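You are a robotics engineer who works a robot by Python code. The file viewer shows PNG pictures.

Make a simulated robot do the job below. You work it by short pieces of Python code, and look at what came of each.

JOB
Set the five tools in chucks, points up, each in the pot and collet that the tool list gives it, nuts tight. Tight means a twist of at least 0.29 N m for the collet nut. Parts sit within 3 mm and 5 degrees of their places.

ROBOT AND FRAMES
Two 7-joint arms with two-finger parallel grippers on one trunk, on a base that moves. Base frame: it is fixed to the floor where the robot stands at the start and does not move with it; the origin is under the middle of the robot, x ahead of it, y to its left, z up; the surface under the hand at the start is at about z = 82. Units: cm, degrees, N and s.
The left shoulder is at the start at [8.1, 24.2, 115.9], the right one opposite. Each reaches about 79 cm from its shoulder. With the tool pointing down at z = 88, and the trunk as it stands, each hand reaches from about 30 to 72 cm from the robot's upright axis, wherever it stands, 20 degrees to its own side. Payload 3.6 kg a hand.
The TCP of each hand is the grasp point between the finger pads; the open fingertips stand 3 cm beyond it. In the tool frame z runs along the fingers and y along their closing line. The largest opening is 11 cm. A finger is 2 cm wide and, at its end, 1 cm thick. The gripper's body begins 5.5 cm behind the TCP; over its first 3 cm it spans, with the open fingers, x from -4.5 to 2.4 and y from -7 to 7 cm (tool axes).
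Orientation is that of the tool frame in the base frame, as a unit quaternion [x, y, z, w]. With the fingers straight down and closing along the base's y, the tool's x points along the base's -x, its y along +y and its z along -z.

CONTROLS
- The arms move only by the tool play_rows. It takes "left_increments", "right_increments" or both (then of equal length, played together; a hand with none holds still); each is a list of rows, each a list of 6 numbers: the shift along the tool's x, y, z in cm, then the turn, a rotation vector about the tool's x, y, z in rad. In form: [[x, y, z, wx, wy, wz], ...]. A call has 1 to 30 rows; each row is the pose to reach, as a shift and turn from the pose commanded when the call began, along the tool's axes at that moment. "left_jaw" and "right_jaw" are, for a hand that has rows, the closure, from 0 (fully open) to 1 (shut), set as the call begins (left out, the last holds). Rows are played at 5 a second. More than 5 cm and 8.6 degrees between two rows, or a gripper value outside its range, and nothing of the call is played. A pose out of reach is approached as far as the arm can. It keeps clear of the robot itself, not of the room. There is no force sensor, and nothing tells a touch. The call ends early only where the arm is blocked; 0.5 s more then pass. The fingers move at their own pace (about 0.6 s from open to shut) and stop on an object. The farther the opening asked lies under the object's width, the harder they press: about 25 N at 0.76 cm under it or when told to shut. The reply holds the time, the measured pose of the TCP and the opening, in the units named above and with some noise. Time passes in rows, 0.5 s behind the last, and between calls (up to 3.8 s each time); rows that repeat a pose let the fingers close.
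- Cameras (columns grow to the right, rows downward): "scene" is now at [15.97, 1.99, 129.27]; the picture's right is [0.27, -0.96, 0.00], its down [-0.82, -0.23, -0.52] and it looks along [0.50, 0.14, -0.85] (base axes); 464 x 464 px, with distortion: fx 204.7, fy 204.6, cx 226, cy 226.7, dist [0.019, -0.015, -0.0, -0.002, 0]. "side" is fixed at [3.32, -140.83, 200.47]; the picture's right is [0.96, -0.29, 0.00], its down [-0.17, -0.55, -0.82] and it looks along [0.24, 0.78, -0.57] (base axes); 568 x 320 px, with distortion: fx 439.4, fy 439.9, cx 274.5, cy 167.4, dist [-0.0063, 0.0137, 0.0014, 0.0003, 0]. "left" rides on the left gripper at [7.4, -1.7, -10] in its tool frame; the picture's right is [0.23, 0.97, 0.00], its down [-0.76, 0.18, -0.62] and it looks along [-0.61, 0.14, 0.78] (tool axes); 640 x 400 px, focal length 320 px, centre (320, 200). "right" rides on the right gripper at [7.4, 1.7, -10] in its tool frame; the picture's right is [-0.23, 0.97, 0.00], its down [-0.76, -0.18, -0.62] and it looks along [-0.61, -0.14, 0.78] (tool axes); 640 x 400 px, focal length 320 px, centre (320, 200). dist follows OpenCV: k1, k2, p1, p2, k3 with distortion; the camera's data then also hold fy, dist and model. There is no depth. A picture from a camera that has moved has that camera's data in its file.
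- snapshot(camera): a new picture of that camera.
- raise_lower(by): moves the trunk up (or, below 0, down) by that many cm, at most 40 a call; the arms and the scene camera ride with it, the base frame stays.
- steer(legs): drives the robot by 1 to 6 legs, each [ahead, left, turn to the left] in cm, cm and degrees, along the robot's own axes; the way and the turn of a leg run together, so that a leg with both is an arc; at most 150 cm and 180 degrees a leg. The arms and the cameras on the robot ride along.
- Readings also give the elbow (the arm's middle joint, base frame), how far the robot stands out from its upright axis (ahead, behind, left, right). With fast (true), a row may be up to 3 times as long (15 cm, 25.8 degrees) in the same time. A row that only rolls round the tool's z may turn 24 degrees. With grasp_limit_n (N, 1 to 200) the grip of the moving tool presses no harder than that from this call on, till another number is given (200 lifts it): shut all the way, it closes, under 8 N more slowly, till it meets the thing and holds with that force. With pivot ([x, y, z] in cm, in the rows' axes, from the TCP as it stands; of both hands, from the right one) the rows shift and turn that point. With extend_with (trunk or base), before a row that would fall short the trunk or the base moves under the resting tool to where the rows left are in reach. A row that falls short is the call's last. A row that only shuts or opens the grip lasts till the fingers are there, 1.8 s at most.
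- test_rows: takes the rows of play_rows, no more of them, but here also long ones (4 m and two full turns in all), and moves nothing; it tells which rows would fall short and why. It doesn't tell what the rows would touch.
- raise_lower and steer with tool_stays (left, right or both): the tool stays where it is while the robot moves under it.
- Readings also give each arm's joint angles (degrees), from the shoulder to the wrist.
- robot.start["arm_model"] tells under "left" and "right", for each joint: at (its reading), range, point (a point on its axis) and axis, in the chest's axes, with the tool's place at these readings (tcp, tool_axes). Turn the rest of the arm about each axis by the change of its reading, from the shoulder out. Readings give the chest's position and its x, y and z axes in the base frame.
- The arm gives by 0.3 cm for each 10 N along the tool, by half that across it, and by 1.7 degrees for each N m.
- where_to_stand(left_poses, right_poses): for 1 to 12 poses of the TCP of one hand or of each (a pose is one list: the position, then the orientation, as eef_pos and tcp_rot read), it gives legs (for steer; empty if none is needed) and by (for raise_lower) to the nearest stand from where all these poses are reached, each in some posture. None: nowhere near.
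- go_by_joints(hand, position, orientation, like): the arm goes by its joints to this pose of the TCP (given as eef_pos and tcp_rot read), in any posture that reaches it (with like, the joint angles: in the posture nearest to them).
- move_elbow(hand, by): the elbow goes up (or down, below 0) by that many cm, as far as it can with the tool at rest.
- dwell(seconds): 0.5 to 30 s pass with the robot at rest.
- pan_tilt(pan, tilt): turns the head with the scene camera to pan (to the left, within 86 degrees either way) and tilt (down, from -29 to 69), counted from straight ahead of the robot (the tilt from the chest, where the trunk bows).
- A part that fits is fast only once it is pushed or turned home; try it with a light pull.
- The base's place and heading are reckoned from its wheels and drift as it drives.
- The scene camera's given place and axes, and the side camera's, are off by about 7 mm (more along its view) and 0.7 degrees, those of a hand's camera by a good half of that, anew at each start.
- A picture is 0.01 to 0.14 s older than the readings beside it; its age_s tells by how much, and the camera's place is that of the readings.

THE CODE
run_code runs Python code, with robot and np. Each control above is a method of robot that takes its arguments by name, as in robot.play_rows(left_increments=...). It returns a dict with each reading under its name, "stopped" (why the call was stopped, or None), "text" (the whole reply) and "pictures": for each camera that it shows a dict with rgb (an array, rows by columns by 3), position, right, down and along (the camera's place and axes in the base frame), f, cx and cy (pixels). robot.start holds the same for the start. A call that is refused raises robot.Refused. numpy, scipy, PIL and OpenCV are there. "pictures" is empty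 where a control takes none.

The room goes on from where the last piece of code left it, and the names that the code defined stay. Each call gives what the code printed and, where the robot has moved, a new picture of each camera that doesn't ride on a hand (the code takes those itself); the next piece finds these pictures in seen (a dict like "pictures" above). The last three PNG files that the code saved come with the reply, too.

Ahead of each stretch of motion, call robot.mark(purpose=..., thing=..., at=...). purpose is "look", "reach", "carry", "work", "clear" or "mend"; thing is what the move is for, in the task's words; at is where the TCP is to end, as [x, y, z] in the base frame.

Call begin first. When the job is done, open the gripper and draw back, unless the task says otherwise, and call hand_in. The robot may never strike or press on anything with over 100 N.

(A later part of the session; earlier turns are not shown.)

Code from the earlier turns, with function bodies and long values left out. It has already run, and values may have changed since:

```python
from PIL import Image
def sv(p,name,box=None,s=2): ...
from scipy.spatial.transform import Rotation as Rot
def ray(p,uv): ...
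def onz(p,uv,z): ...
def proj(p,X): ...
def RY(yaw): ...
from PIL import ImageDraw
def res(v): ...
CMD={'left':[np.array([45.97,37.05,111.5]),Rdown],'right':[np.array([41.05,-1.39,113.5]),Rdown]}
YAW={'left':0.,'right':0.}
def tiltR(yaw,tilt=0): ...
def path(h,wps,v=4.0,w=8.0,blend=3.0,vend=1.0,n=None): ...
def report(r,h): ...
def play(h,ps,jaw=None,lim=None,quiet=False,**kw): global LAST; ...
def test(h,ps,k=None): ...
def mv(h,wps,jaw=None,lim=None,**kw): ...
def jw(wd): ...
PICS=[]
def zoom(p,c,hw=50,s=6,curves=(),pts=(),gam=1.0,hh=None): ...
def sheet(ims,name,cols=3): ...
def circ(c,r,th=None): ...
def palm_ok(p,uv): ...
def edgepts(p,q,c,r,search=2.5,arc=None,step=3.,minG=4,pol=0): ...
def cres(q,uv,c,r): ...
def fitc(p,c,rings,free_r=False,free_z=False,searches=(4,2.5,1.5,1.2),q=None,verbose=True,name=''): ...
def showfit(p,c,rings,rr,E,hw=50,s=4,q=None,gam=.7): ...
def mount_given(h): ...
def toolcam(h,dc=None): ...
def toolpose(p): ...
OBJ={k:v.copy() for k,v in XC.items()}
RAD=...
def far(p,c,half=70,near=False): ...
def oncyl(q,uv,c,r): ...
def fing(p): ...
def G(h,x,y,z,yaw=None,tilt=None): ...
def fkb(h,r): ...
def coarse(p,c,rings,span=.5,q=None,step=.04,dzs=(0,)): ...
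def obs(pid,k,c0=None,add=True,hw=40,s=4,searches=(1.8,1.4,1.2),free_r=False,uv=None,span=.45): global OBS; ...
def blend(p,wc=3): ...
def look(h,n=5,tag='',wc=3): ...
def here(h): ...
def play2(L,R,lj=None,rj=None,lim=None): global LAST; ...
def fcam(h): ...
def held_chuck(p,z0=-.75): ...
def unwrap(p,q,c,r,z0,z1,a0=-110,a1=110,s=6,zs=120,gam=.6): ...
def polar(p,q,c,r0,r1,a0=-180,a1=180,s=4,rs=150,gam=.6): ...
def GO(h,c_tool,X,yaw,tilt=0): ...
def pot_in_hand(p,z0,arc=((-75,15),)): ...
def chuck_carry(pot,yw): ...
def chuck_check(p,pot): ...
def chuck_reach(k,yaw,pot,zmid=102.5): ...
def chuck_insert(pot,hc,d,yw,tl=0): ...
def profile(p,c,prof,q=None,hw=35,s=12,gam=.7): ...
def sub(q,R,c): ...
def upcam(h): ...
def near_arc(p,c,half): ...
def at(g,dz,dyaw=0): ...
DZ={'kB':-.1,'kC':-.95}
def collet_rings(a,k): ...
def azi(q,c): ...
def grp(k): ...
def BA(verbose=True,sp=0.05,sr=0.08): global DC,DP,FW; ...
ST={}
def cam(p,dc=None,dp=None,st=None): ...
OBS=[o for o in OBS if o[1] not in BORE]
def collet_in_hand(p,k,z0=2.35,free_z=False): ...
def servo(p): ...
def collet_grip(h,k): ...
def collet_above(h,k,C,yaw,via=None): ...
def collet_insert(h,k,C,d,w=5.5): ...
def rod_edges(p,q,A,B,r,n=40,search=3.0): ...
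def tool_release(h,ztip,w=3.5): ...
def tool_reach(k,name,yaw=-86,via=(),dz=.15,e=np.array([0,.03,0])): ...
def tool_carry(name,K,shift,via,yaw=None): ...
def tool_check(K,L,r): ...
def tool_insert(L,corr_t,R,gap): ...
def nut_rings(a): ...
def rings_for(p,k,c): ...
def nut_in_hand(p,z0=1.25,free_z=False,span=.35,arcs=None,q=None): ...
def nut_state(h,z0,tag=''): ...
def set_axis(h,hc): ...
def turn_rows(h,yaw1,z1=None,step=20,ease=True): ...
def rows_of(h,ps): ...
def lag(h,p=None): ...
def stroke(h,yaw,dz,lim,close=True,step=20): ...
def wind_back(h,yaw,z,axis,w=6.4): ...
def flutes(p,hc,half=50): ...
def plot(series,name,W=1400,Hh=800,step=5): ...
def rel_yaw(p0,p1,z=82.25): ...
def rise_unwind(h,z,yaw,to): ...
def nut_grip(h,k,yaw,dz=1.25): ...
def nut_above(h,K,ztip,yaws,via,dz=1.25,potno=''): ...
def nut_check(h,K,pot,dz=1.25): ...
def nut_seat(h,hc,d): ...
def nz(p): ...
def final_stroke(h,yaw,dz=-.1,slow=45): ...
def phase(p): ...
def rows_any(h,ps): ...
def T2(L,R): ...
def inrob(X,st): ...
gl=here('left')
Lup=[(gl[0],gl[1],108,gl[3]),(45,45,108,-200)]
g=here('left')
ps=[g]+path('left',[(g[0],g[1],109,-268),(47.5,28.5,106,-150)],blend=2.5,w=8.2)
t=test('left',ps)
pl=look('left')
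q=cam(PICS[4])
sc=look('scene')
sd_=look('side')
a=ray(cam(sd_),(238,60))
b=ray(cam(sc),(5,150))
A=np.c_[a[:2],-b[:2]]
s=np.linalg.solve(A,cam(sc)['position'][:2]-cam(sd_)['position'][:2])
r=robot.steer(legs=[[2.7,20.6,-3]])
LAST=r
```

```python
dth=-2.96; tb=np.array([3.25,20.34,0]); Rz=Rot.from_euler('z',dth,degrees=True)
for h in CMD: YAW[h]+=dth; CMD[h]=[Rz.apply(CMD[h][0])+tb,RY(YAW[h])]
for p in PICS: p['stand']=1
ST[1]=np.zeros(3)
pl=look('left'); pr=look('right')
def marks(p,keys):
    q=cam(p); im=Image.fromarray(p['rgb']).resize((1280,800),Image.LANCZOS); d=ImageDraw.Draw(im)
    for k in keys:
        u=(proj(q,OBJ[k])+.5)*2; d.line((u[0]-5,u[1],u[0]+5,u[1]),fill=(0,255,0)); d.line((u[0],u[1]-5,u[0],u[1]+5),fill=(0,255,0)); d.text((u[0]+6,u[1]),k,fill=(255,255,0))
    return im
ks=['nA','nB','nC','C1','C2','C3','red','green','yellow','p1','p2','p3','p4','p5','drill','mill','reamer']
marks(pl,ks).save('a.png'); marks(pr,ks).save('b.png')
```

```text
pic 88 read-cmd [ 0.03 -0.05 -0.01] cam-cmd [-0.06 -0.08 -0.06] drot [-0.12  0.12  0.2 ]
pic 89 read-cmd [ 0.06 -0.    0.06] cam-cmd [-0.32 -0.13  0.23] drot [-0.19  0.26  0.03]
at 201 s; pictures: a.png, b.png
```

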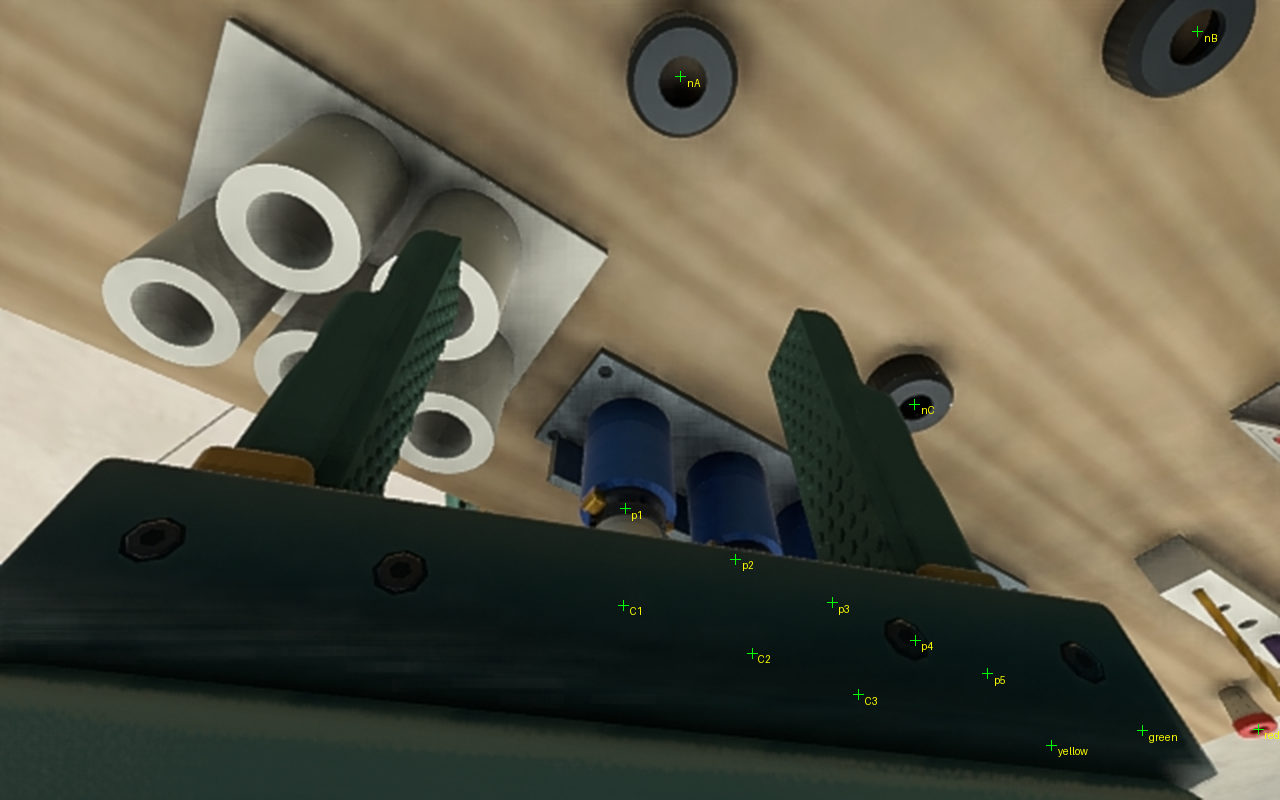

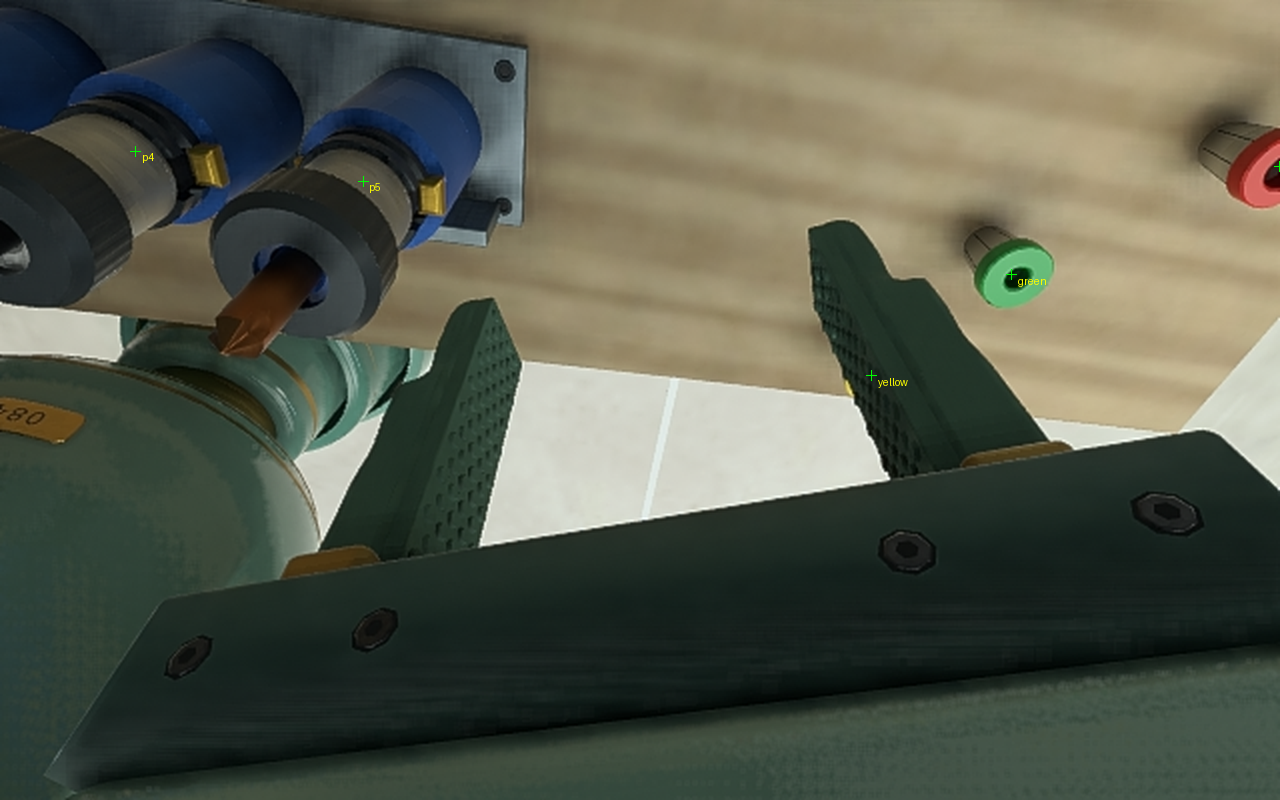

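```python
ims=[obs(i,k,hw=45,s=4,span=.6)[1] for i,k in[(88,'nA'),(88,'nB'),(89,'green'),(74,'green'),(74,'red'),(74,'yellow'),(85,'nC'),(85,'C2')]]; sheet(ims,'c.png',4)
sd,dp=BA()
for k in('red','green','yellow','C1','C2','C3','nA','nB','nC'): print(k,OBJ[k],sd[k])
def collet_reach(k,yaw,via):
    g=GO('right',[0,0,2.35],OBJ[k],yaw); robot.mark(purpose='reach',thing=k+' collet',at=list(g[:3]))
    mv('right',via+[(g[0],g[1],99,yaw),(g[0],g[1],92.5)],blend=4,jaw=jw(6.5))
    p=look('right'); cc,im=obs(p['id'],k,hw=50,s=5); im.save('a.png'); print(cc-OBJ[k]); return cc
cc=collet_reach('red',-100,[])
```

```text
nA pic 88 c [54.266, 45.102, 84.469] r [1.069, 2.537, 2.5] n [40, 76, 24] med 0.17
nB pic 88 c [70.108, 29.205, 84.469] r [1.069, 2.537, 2.5] n [40, 36, 21] med 0.1
green pic 89 c [40.067, -32.716, 86.195] r [1.787, 1.788, 0.701, 0.705] n [38, 40, 30, 24] med 0.15
green pic 74 c [40.079, -32.31, 86.195] r [1.787, 1.788, 0.701, 0.705] n [36, 17, 8, 47] med 0.27
red pic 74 c [47.971, -41.174, 86.195] r [1.787, 1.788, 0.899, 0.835] n [20, 26, 31, 21] med 0.21
yellow pic 74 c [32.515, -28.191, 86.195] r [1.787, 1.788, 0.555, 0.491] n [35, 38, 6, 39] med 0.43
nC pic 85 c [49.99, 21.184, 84.469] r [1.069, 2.537, 2.5] n [41, 68, 37] med 0.15
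C2 pic 85 c [36.504, 24.437, 96.76] r [1.896, 1.623] n [114, 120] med 0.23
cost 1082.4 n 6340 fing rms 0.23
left dc [ 0.2  -0.04 -0.07 -0.09  0.31  0.15] +- [0.03 0.06 0.07 0.04 0.04 0.03] fo [ 0.01 -0.02 -0.03] +- [0.03 0.02 0.08] cam in finger frame [  7.51  -1.5  -10.  ]
right dc [-0.4   0.1   0.21  0.07  0.15  0.42] +- [0.04 0.07 0.08 0.07 0.07 0.05] fo [ 0.08 -0.03  0.03] +- [0.04 0.03 0.08] cam in finger frame [ 7.21  1.29 -9.92]
fw [0.95 3.   0.08] {'ci': (1.622, 0), 'co': (1.895, 0), 'kB': (1.789, -0.12), 'kC': (1.794, -0.98), 'kDblue': (0.821, 0), 'kDgreen': (0.694, 0), 'kDred': (0.919, 0), 'kDwhite': (0.56, 0), 'kDyellow': (0.543, 0), 'kEblue': (0.716, -0.14), 'kEgreen': (0.767, -0.28), 'kEred': (0.819, -0.12), 'kEwhite': (0.506, -0.08), 'kEyellow': (0.476, -0.16), 'nS': (2.535, -0.5), 'nU': (2.509, -2.42), 'nh': (1.072, 0), 'pi': (1.729, 0), 'po': (2.886, 0)}
{'block': 85.53, 'cardBL': 82.36, 'chuckpot': 96.77, 'chuckrack': 96.8, 'collet': 86.18, 'colletpot': 97.81, 'drill': 94.79, 'mill': 92.99, 'nut': 84.46, 'plate': 83.04, 'pot': 90.24, 'reamer': 94.71, 'spot': 92.44, 'tap': 93.61}
worst [(27.3, 2, 'c5', 'co'), (19.9, 2, 'c4', 'co'), (16.6, 4, 'c1', 'co'), (15.0, 16, 'C5', 'co'), (13.8, 32, 'C1', 'ci')]
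dp max [0.07 0.07 0.06 0.13 0.07 0.07] {1: array([-0.09, -0.31,  0.04])}
red [ 47.97 -41.42  86.18] [0.09 0.08]
green [ 40.09 -32.54  86.18] [0.08 0.07]
yellow [ 32.43 -28.45  86.18] [0.08 0.07]
C1 [35.49 32.63 96.77] [0.09 0.09]
C2 [36.49 24.08 96.77] [0.07 0.07]
C3 [37.36 15.54 96.77] [0.08 0.08]
nA [54.29 45.06 84.46] [0.07 0.06]
nB [70.14 29.17 84.46] [0.07 0.07]
nC [49.96 20.81 84.46] [0.06 0.06]
t=204.1 right cmd=[ 47.98 -41.5   92.5 ] yaw=-100.0 dpos=[ 0.04 -0.03  0.1 ] drot=[-0.01 -0.16  0.18] w=6.46 q=[110.9, 72.5, -113.9, 66.9, -110.0, 94.5, -118.7] stop=None
pic 90 read-cmd [ 0.04 -0.03  0.1 ] cam-cmd [-0.21 -0.18  0.2 ] drot [-0.12  0.13  0.13]
red pic 90 c [48.004, -41.269, 86.184] r [1.789, 1.794, 0.919, 0.819] n [27, 39, 23, 47] med 0.21
[0.04 0.15 0.  ]
at 204 s; pictures: scene, side, c.png, a.png
```

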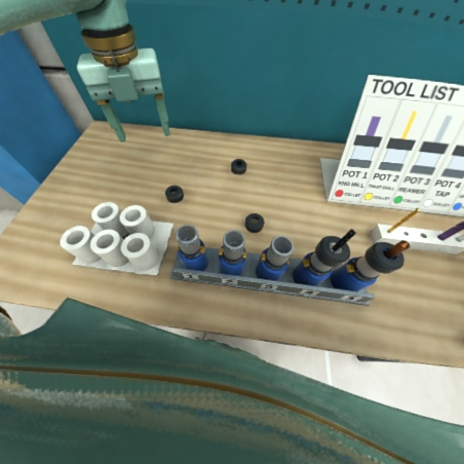

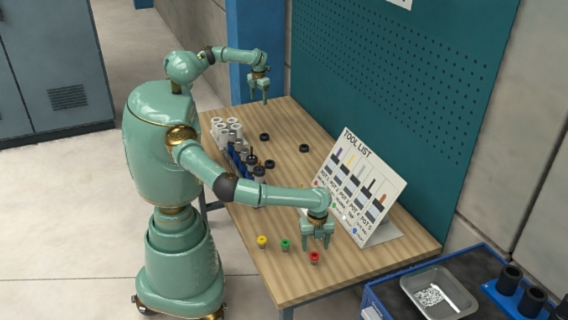

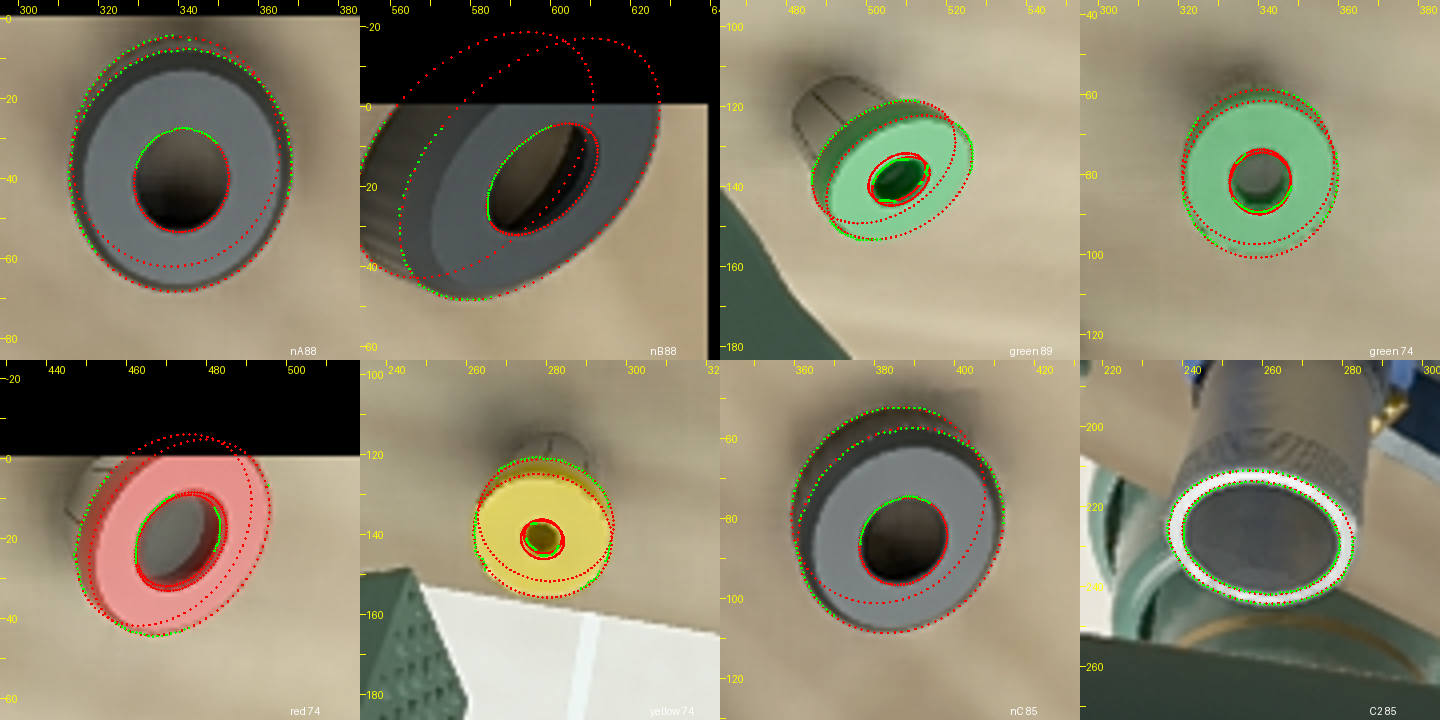

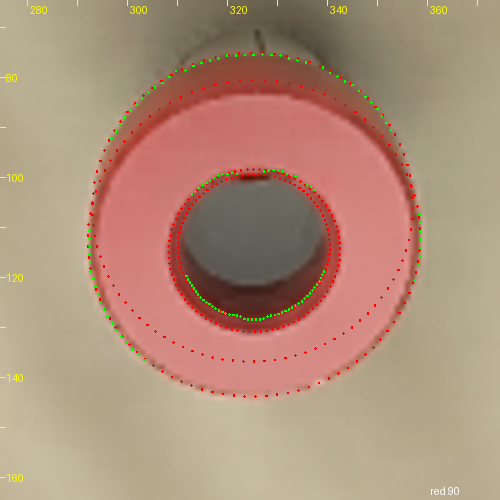

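```python
def collet_grip(h,k,cc):
    p=PICS[-1]; e=servo(p); X=cc+[0,0,2.33]-e
    mv(h,[tuple(X)],v=2.5)
    p=look(h); c,im=collet_in_hand(p,k,2.33); im.save('c.png'); print('collet in tool frame',CMD[h][1].inv().apply(c))
    assert np.abs(c[:2]).max()<.25
    g=here(h); g[:2]+=c[:2]*.8; play(h,[g,g],jaw=1.0)
g=here('right'); t=GO('right',[0,0,2.35],[*OBJ['C1'][:2],101.7],-90)
via=[(g[0],g[1],100),(48,-25,105.5),(46,14,105.5,-92)]
print(test('right',path('right',via+[t,(t[0],t[1],99.5)],blend=4)))
collet_grip('right','red',cc)
d=collet_above('right','red','C1',-90,via)
```

```text
every row is in reach
t=205.1 right cmd=[ 48.05 -41.31  88.48] yaw=-100.0 dpos=[ 0.04 -0.13  0.13] drot=[-0.01 -0.16  0.18] w=6.46 q=[104.2, 71.2, -112.9, 65.7, -106.2, 87.3, -115.9] stop=None
pic 91 read-cmd [ 0.04 -0.13  0.13] cam-cmd [-0.14 -0.16  0.3 ] drot [-0.08  0.02  0.09]
collet from fingers pic 91 c [0.001, -0.09, -2.33] r [1.789, 1.794, 0.919, 0.819] n [38, 40, 18, 47] med 0.23
collet in tool frame [-0.09  0.02  2.33]
t=206.5 right cmd=[ 48.05 -41.38  88.48] yaw=-100.0 dpos=[ 0.02 -0.11  0.18] drot=[0.   0.   0.18] w=3.54 q=[104.3, 71.1, -112.9, 65.5, -106.2, 87.5, -116.1] stop=None
t=211.8 right cmd=[ 35.52  32.55 104.08] yaw=-90.0 dpos=[-0.14 -0.   -0.04] drot=[-0.16  0.16  0.16] w=3.54 q=[113.1, -12.8, -86.9, 93.7, -111.8, 108.7, -21.2] stop=None
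pic 92 read-cmd [-0.14 -0.   -0.04] cam-cmd [-0.33 -0.05  0.22] drot [-0.11  0.19 -0.12]
collet from fingers pic 92 c [0.015, -0.02, -2.35] r [1.789, 1.794, 0.919, 0.819] n [17, 26, 30, 47] med 0.24
[-0.02  0.01  2.35]
C1 pic 92 c [35.716, 32.762, 96.766] r [1.895, 1.622] n [45, 41] med 0.11
chuck - collet [ 0.3   0.16 -4.97]
at 212 s; pictures: scene, side, c.png, b.png, a.png
```

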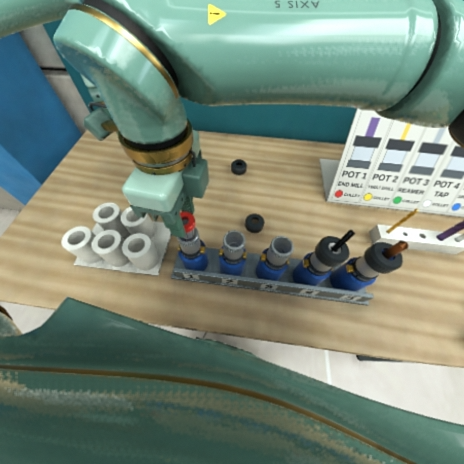

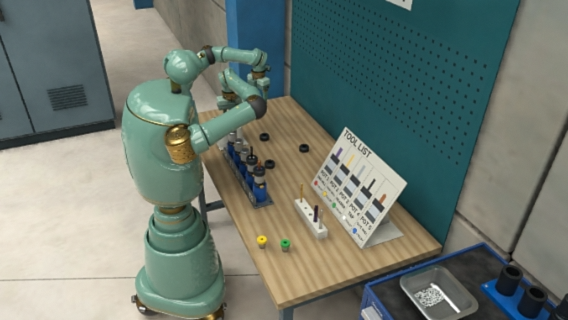

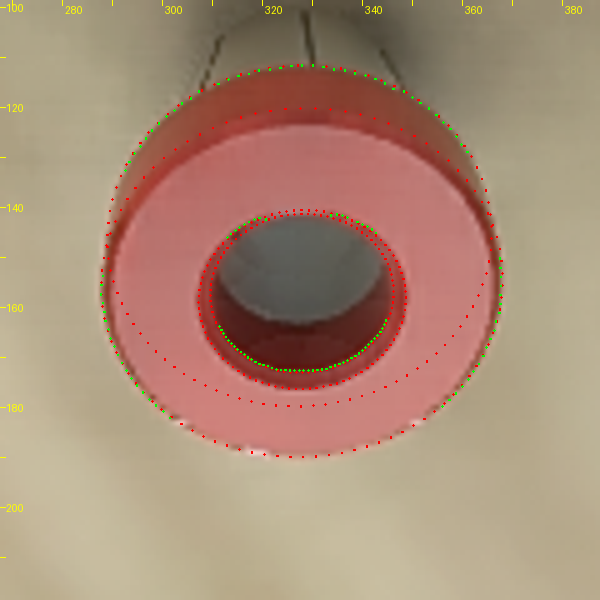

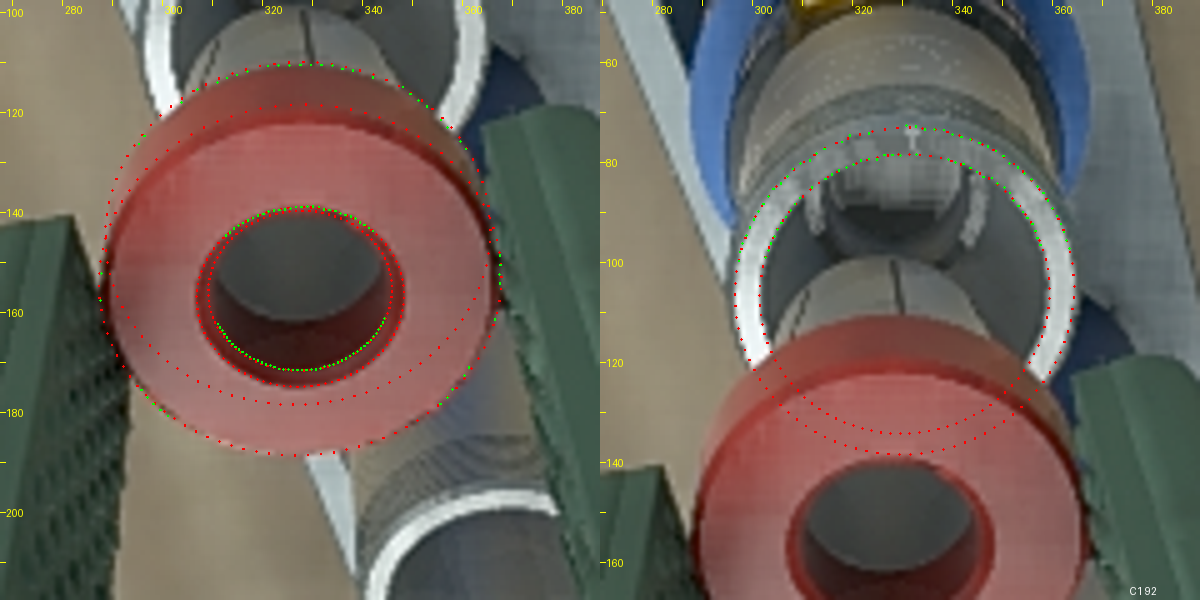

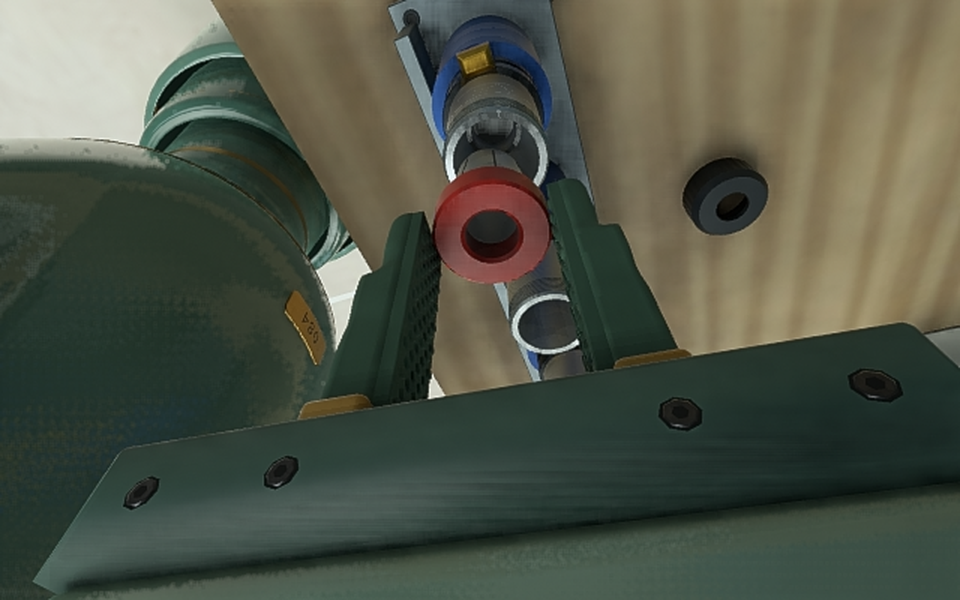

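```python
p=collet_insert('right','red','C1',np.array([.29,.18,-4.93]))
obs(92,'nC'); sd,dp=BA(False); print(ST)
for k in('Kred','C1','C2','C3','yellow','green'): print(k,OBJ[k],sd[k])
Image.open('b.png').save('d.png')
cc=collet_reach('yellow',-100,[(46,14,105,-92),(46,-12,104,-96)])
```

```text
t=213.2 right cmd=[35.81 32.73 99.85] yaw=-90.0 dpos=[-0.25  0.07  0.43] drot=[0.08 0.24 0.32] w=3.54 q=[107.7, -13.2, -90.1, 94.2, -115.9, 105.9, -19.5] stop=None
seat error 0.1346598538334618
pic 93 read-cmd [-0.25  0.07  0.43] cam-cmd [-0.36 -0.22  0.51] drot [0.03 0.09 0.06]
t=214.5 right cmd=[ 35.81  32.73 103.65] yaw=-90.0 dpos=[-0.19 -0.    0.03] drot=[0.08 0.24 0.32] w=5.57 q=[111.9, -12.9, -87.1, 93.3, -113.0, 108.7, -21.6] stop=None
pic 94 read-cmd [-0.19 -0.    0.03] cam-cmd [-0.36 -0.16  0.13] drot [-0.07  0.15  0.16]
Kred pic 94 c [35.687, 32.793, 97.766] r [1.789, 1.794, 0.919, 0.819] n [15, 39, 20, 47] med 0.19
nC pic 92 c [49.988, 20.86, 84.458] r [1.072, 2.535, 2.509] n [40, 64, 37] med 0.07
cost 1126.7 n 6605 fing rms 0.24
{1: array([-0.04, -0.24,  0.  ])}
Kred [35.67 32.8  97.82] [0.06 0.07]
C1 [35.69 32.75 96.77] [0.05 0.04]
C2 [36.54 24.16 96.77] [0.06 0.05]
C3 [37.41 15.6  96.77] [0.07 0.07]
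yellow [ 32.45 -28.38  86.2 ] [0.05 0.05]
green [ 40.11 -32.46  86.2 ] [0.05 0.05]
t=218.9 right cmd=[ 32.48 -28.45  92.5 ] yaw=-100.0 dpos=[-0.12 -0.01 -0.13] drot=[-0.06  0.25  0.18] w=6.53 q=[117.4, 103.6, -112.9, 124.5, -130.4, 106.2, -95.0] stop=None
pic 95 read-cmd [-0.12 -0.01 -0.13] cam-cmd [-0.21 -0.25  0.05] drot [-0.1   0.29  0.08]
yellow pic 95 c [32.455, -28.501, 86.195] r [1.789, 1.793, 0.545, 0.474] n [16, 11, 26, 7] med 0.66
[ 0.   -0.13  0.  ]
at 219 s; pictures: scene, side, b.png, d.png, a.png
```

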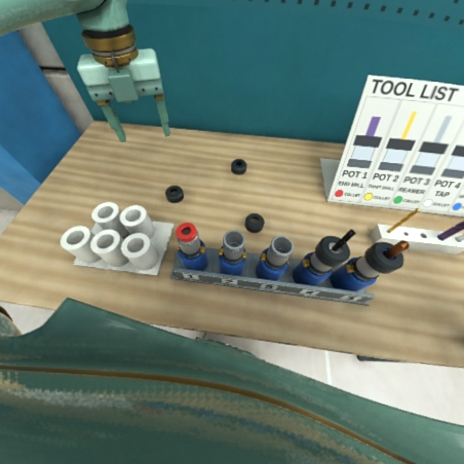

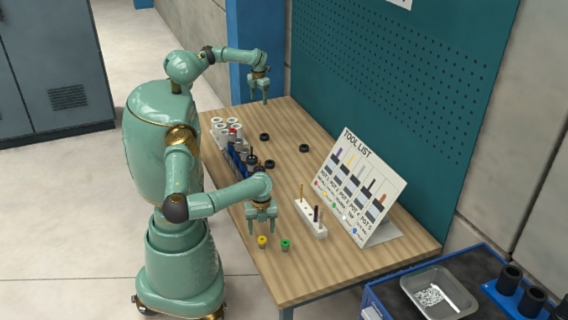

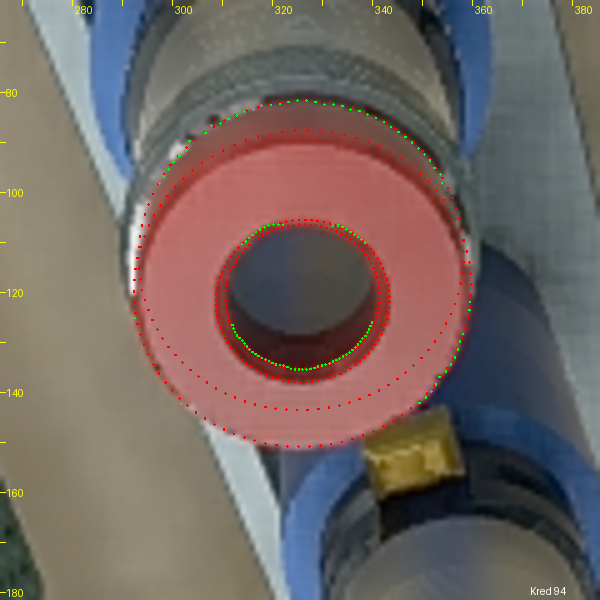

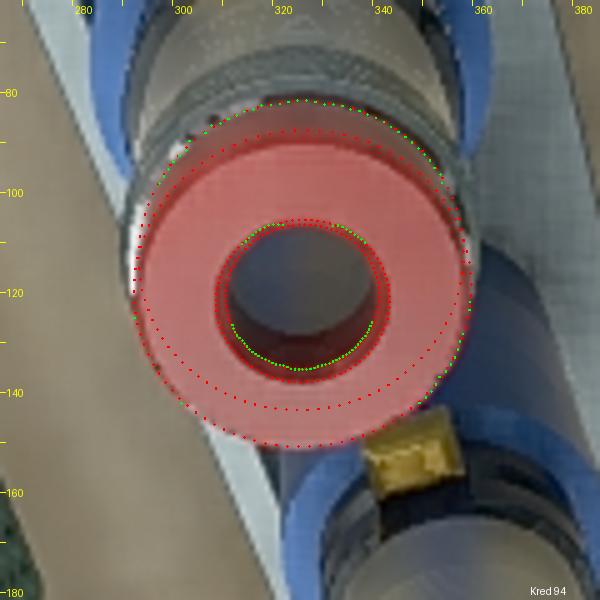

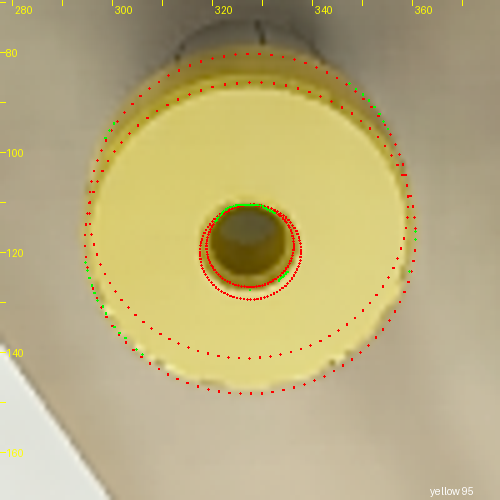

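```python
OBS=[o for o in OBS if not(o[2] in('kDyellow','kEyellow','kDgreen','kEgreen') or (o[0]==95))]
RAD.update(kDyellow=.5,kEyellow=.4,kDgreen=.71,kEgreen=.61); DZ.update(kEyellow=-.12,kEgreen=-.12)
cc,im=obs(95,'yellow',hw=50,s=5,free_r=True); im.save('d.png'); print(cc)
assert np.abs(cc[:2]-OBJ['yellow'][:2]).max()<.15
collet_grip('right','yellow',cc)
g=here('right')
d=collet_above('right','yellow','C2',-90,[(g[0],g[1],99),(47,-13,105.5),(47,10,105.5,-92)])
```

```text
yellow pic 95 c [32.468, -28.407, 86.195] r [1.713, 1.789, 0.455, 0.413] n [23, 38, 30, 47] med 0.08
[ 32.47 -28.41  86.2 ]
t=219.9 right cmd=[ 32.56 -28.43  88.56] yaw=-100.0 dpos=[-0.18  0.02 -0.05] drot=[-0.06  0.25  0.18] w=6.53 q=[120.3, 102.6, -124.1, 122.4, -130.8, 96.9, -90.5] stop=None
pic 96 read-cmd [-0.18  0.02 -0.05] cam-cmd [-0.22 -0.25  0.18] drot [-0.14  0.24  0.05]
collet from fingers pic 96 c [0.073, 0.059, -2.33] r [1.789, 1.793, 0.5, 0.4] n [35, 41, 29, 47] med 0.12
collet in tool frame [0.07 0.06 2.33]
t=220.9 right cmd=[ 32.62 -28.38  88.56] yaw=-100.0 dpos=[-0.1  -0.09  0.13] drot=[-0.06  0.25  0.18] w=3.54 q=[120.2, 102.4, -124.0, 122.5, -130.7, 96.9, -90.3] stop=None
t=225.2 right cmd=[ 36.58  24.09 104.07] yaw=-90.0 dpos=[-0.18 -0.11 -0.08] drot=[-0.16  0.32  0.16] w=3.54 q=[111.8, 2.9, -86.5, 109.5, -112.3, 109.4, -21.4] stop=None
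pic 97 read-cmd [-0.18 -0.11 -0.08] cam-cmd [-0.23 -0.2   0.07] drot [-0.27  0.3   0.06]
collet from fingers pic 97 c [0.009, 0.01, -2.35] r [1.789, 1.793, 0.5, 0.4] n [22, 36, 28, 47] med 0.17
[0.01 0.01 2.35]
C2 pic 97 c [36.543, 24.164, 96.768] r [1.895, 1.622] n [46, 42] med 0.11
chuck - collet [ 0.08  0.06 -4.93]
at 225 s; pictures: scene, side, c.png, b.png, a.png
```

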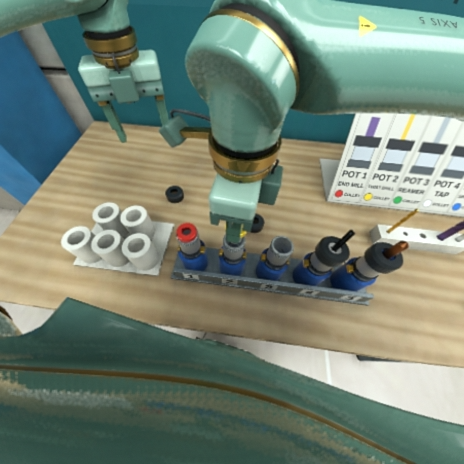

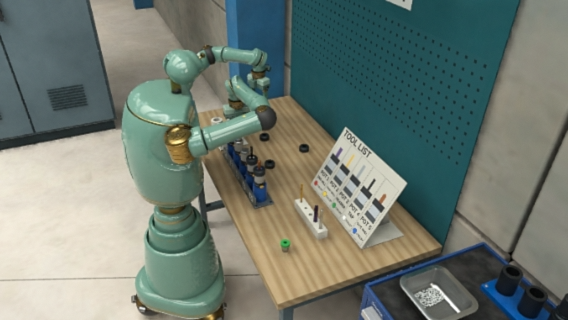

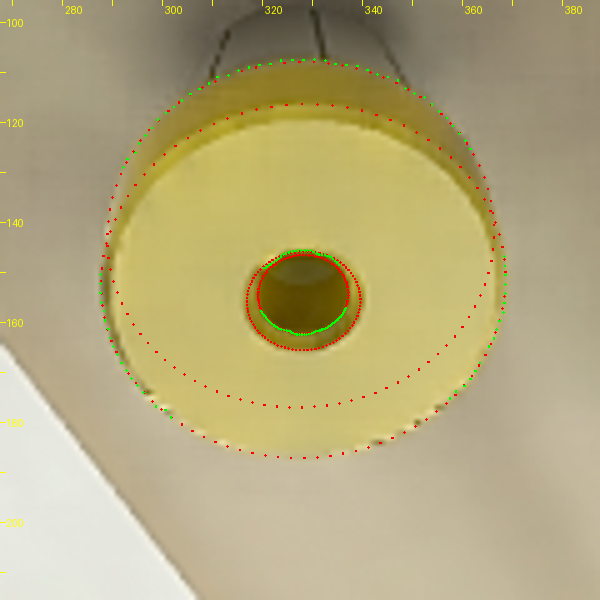

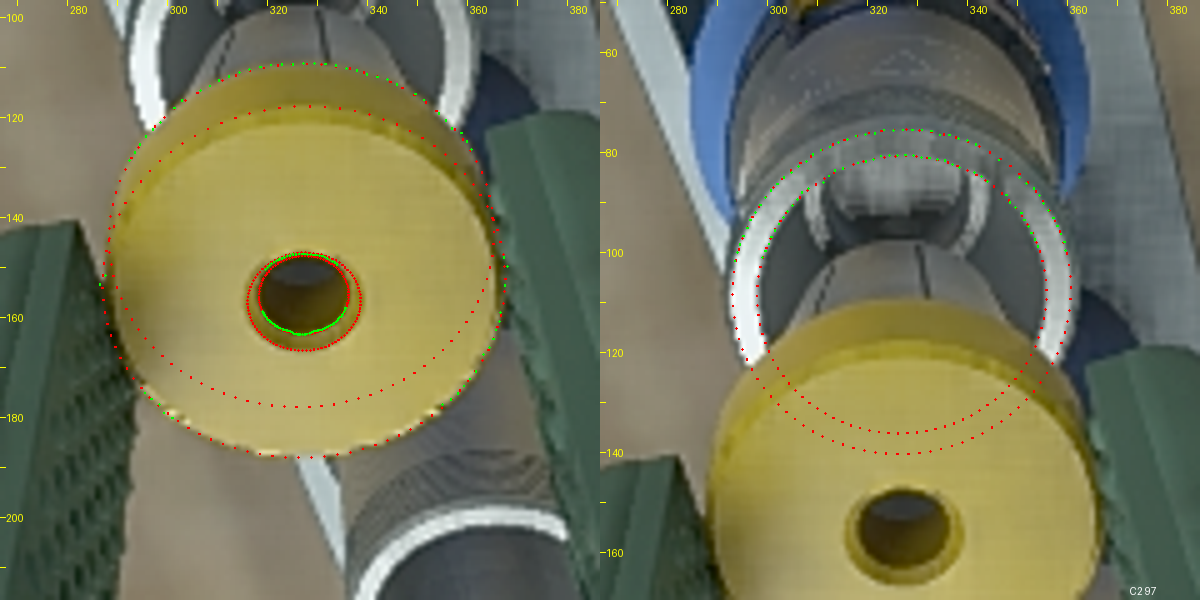

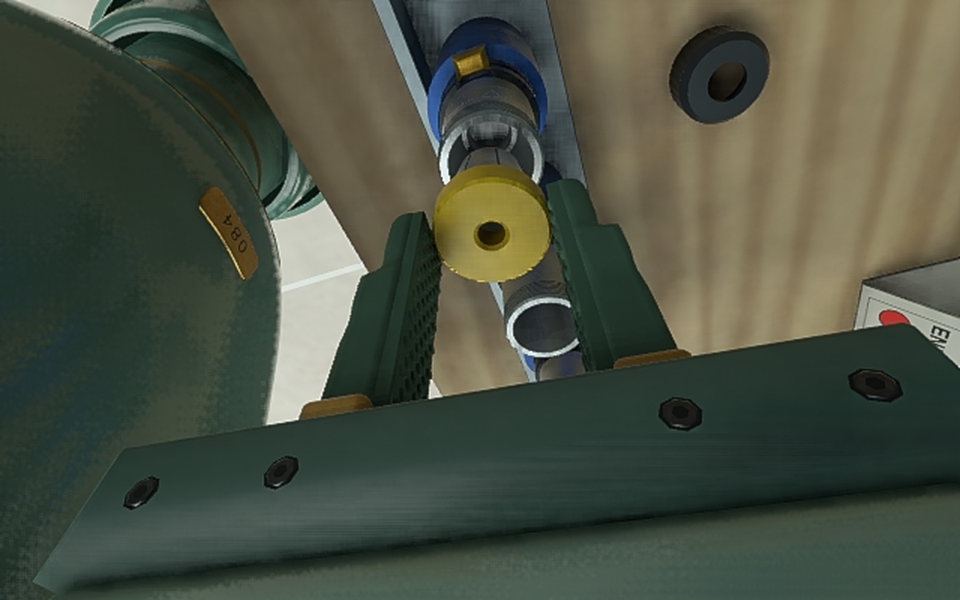

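```python
p=collet_insert('right','yellow','C2',d); imy=Image.open('b.png').copy()
cc=collet_reach('green',-100,[(47,12,105,-92),(47,-14,104,-96)]); img=Image.open('a.png').copy()
assert np.abs(cc[:2]-OBJ['green'][:2]).max()<.2
collet_grip('right','green',cc)
g=here('right')
d=collet_above('right','green','C3',-90,[(g[0],g[1],99),(47.5,-14,105.5),(47.5,14,105.5,-92)])
sheet([imy,img],'c.png')
```

```text
t=226.6 right cmd=[36.66 24.15 99.84] yaw=-90.0 dpos=[-0.14 -0.11  0.4 ] drot=[-0.16  0.32  0.16] w=3.54 q=[107.9, 2.6, -90.2, 110.5, -115.6, 105.8, -19.0] stop=None
seat error 0.09684049085636026
pic 98 read-cmd [-0.14 -0.11  0.4 ] cam-cmd [-0.17 -0.11  0.4 ] drot [-0.06  0.19  0.19]
t=227.9 right cmd=[ 36.66  24.15 103.64] yaw=-90.0 dpos=[-0.23 -0.01 -0.07] drot=[-0.    0.32  0.16] w=5.52 q=[111.8, 2.8, -87.1, 109.5, -112.1, 108.5, -21.1] stop=None
pic 99 read-cmd [-0.23 -0.01 -0.07] cam-cmd [-0.34 -0.2   0.1 ] drot [-0.12  0.26  0.1 ]
Kyellow pic 99 c [36.567, 24.158, 97.768] r [1.789, 1.793, 0.5, 0.4] n [31, 37, 12, 47] med 0.15
t=232.0 right cmd=[ 40.14 -32.54  92.5 ] yaw=-100.0 dpos=[-0.11 -0.02 -0.01] drot=[-0.29  0.35  0.34] w=6.55 q=[112.5, 89.3, -110.9, 104.4, -122.3, 98.9, -98.4] stop=None
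pic 100 read-cmd [-0.11 -0.02 -0.01] cam-cmd [-0.26 -0.04  0.09] drot [-0.24  0.31  0.16]
green pic 100 c [40.203, -32.594, 86.195] r [1.789, 1.793, 0.71, 0.61] n [38, 36, 27, 47] med 0.14
[ 0.09 -0.13  0.  ]
t=233.1 right cmd=[ 40.31 -32.66  88.53] yaw=-100.0 dpos=[-0.04  0.02 -0.08] drot=[-0.29  0.35  0.34] w=6.55 q=[107.3, 87.2, -113.4, 101.9, -119.2, 89.0, -94.4] stop=None
pic 101 read-cmd [-0.04  0.02 -0.08] cam-cmd [-0.1  -0.15  0.02] drot [-0.14  0.27  0.17]
collet from fingers pic 101 c [-0.104, 0.01, -2.33] r [1.789, 1.793, 0.71, 0.61] n [38, 39, 25, 47] med 0.21
collet in tool frame [-0.01 -0.1   2.33]
t=234.1 right cmd=[ 40.22 -32.65  88.53] yaw=-100.0 dpos=[-0.02  0.04 -0.02] drot=[0.   0.   0.18] w=3.53 q=[107.3, 87.7, -113.2, 102.2, -119.2, 88.7, -94.4] stop=None
t=238.1 right cmd=[ 37.45  15.53 104.07] yaw=-90.0 dpos=[-0.2   0.02 -0.  ] drot=[ 0.08  0.24 -0.  ] w=3.53 q=[112.3, 19.3, -87.0, 121.4, -111.2, 109.2, -25.7] stop=None
pic 102 read-cmd [-0.2   0.02 -0.  ] cam-cmd [-0.3  -0.04  0.13] drot [-0.    0.24 -0.07]
collet from fingers pic 102 c [0.006, 0.07, -2.35] r [1.789, 1.793, 0.71, 0.61] n [13, 36, 18, 47] med 0.19
[0.07 0.01 2.35]
C3 pic 102 c [37.382, 15.624, 96.768] r [1.895, 1.622] n [42, 42] med 0.12
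chuck - collet [ 0.07 -0.04 -4.96]
at 238 s; pictures: scene, side, b.png, a.png, c.png
```

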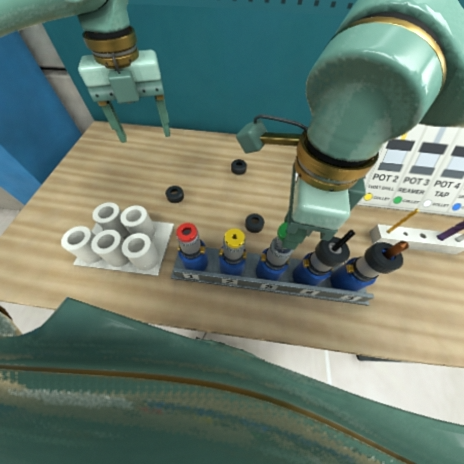

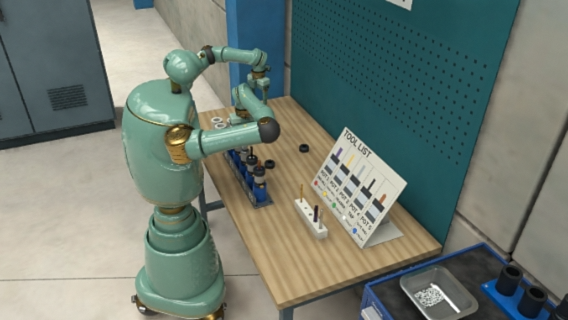

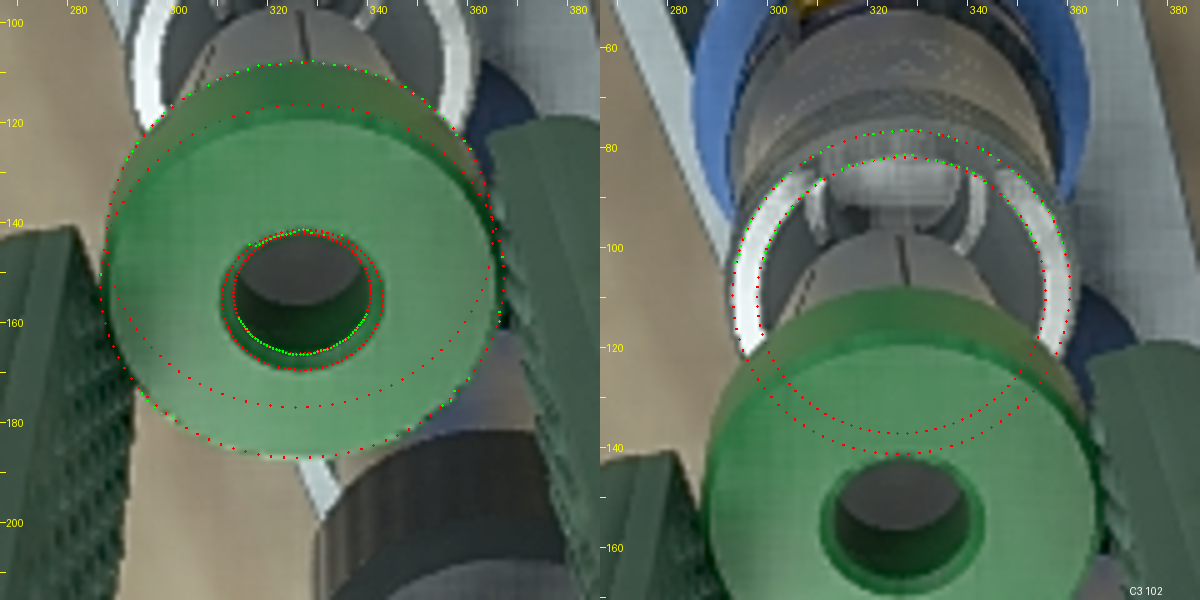

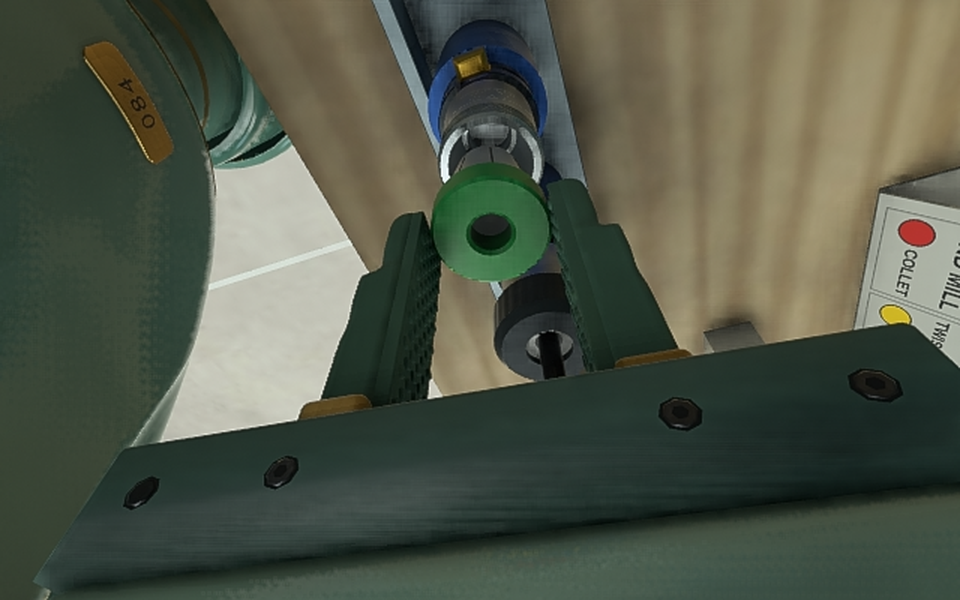

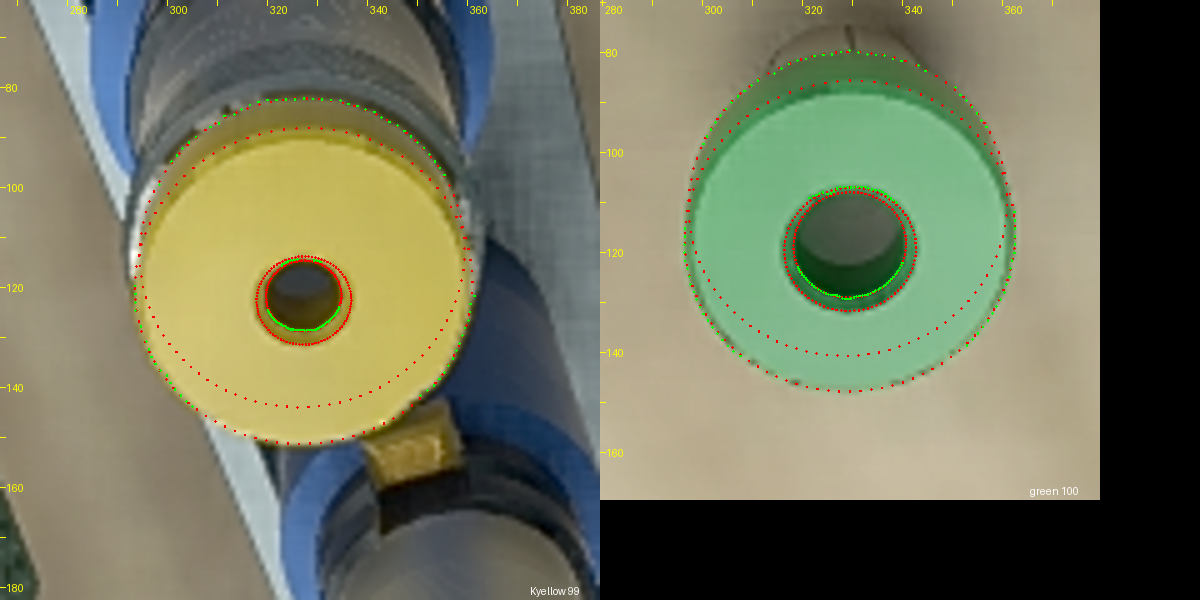

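```python
p=collet_insert('right','green','C3',d); Image.open('b.png').save('c.png')
sd,dp=BA(False); print(ST)
for k in('Kred','Kyellow','Kgreen','mill','millb','drill','drillb','reamer','reamerb'): print(k,OBJ[k],sd[k])
def tool_reach(k,name,yaw=-86,via=(),dz=.15,e=np.array([-.05,-.03,0])):
    X=np.r_[OBJ[k][:2]*.8+OBJ[k+'b'][:2]*.2,OBJ[k][2]+dz]; g=G('right',*(X-e),yaw)
    robot.mark(purpose='reach',thing=name,at=list(g[:3]))
    mv('right',list(via)+[(g[0],g[1],101,yaw),g],blend=2.5,jaw=jw(3.8))
    p=look('right'); q=cam(p); t,R=fing(p)
    zoom(p,(325,150),80,6,gam=.6,pts=[proj(q,OBJ[k]),proj(q,OBJ[k+'b'])],curves=[proj(fcam('right'),[[0,0,z] for z in np.arange(0,8,.25)])],hh=80).save('b.png'); print('tip in finger frame',R.T@(OBJ[k]-t)); return p
p=tool_reach('mill','end mill',via=[(48,13,104.5,-88)])
```

```text
t=239.8 right cmd=[37.52 15.49 99.81] yaw=-90.0 dpos=[-0.05 -0.03  0.16] drot=[ 0.16  0.16 -0.08] w=3.53 q=[108.1, 19.3, -91.0, 122.7, -115.8, 105.5, -23.0] stop=None
seat error -0.14432601843903647
pic 103 read-cmd [-0.05 -0.03  0.16] cam-cmd [-0.13 -0.04  0.41] drot [ 0.    0.11 -0.21]
t=240.9 right cmd=[ 37.52  15.49 103.61] yaw=-90.0 dpos=[-0.07 -0.04 -0.04] drot=[ 0.16  0.16 -0.08] w=5.45 q=[112.1, 19.4, -87.8, 121.7, -111.6, 108.4, -25.3] stop=None
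pic 104 read-cmd [-0.07 -0.04 -0.04] cam-cmd [-0.27 -0.14  0.1 ] drot [-0.2   0.1  -0.24]
Kgreen pic 104 c [37.396, 15.605, 97.768] r [1.789, 1.793, 0.71, 0.61] n [21, 31, 9, 47] med 0.15
cost 1175.2 n 6719 fing rms 0.25
{1: array([-0.04, -0.28,  0.02])}
Kred [35.67 32.79 97.8 ] [0.06 0.06]
Kyellow [36.58 24.17 97.8 ] [0.06 0.06]
Kgreen [37.4  15.59 97.8 ] [0.06 0.06]
mill [ 55.04 -24.44  92.97] [0.05 0.06]
millb [ 54.97 -24.59  85.52] [0.14 0.12]
drill [ 53.73 -11.96  94.81] [0.05 0.05]
drillb [ 53.76 -12.01  85.52] [0.09 0.07]
reamer [ 55.35 -28.61  94.7 ] [0.07 0.08]
reamerb [ 55.45 -28.78  85.52] [0.14 0.12]
t=244.4 right cmd=[ 55.12 -24.5   93.13] yaw=-86.0 dpos=[ 0.01  0.01 -0.08] drot=[0.16 0.01 0.46] w=3.74 q=[107.4, 58.9, -108.0, 81.2, -112.7, 94.7, -104.8] stop=None
pic 105 read-cmd [ 0.01  0.01 -0.08] cam-cmd [-0.19  0.04  0.09] drot [0.01 0.04 0.17]
tip in finger frame [-0.01 -0.    0.15]
at 244 s; pictures: scene, side, a.png, c.png, b.png
```

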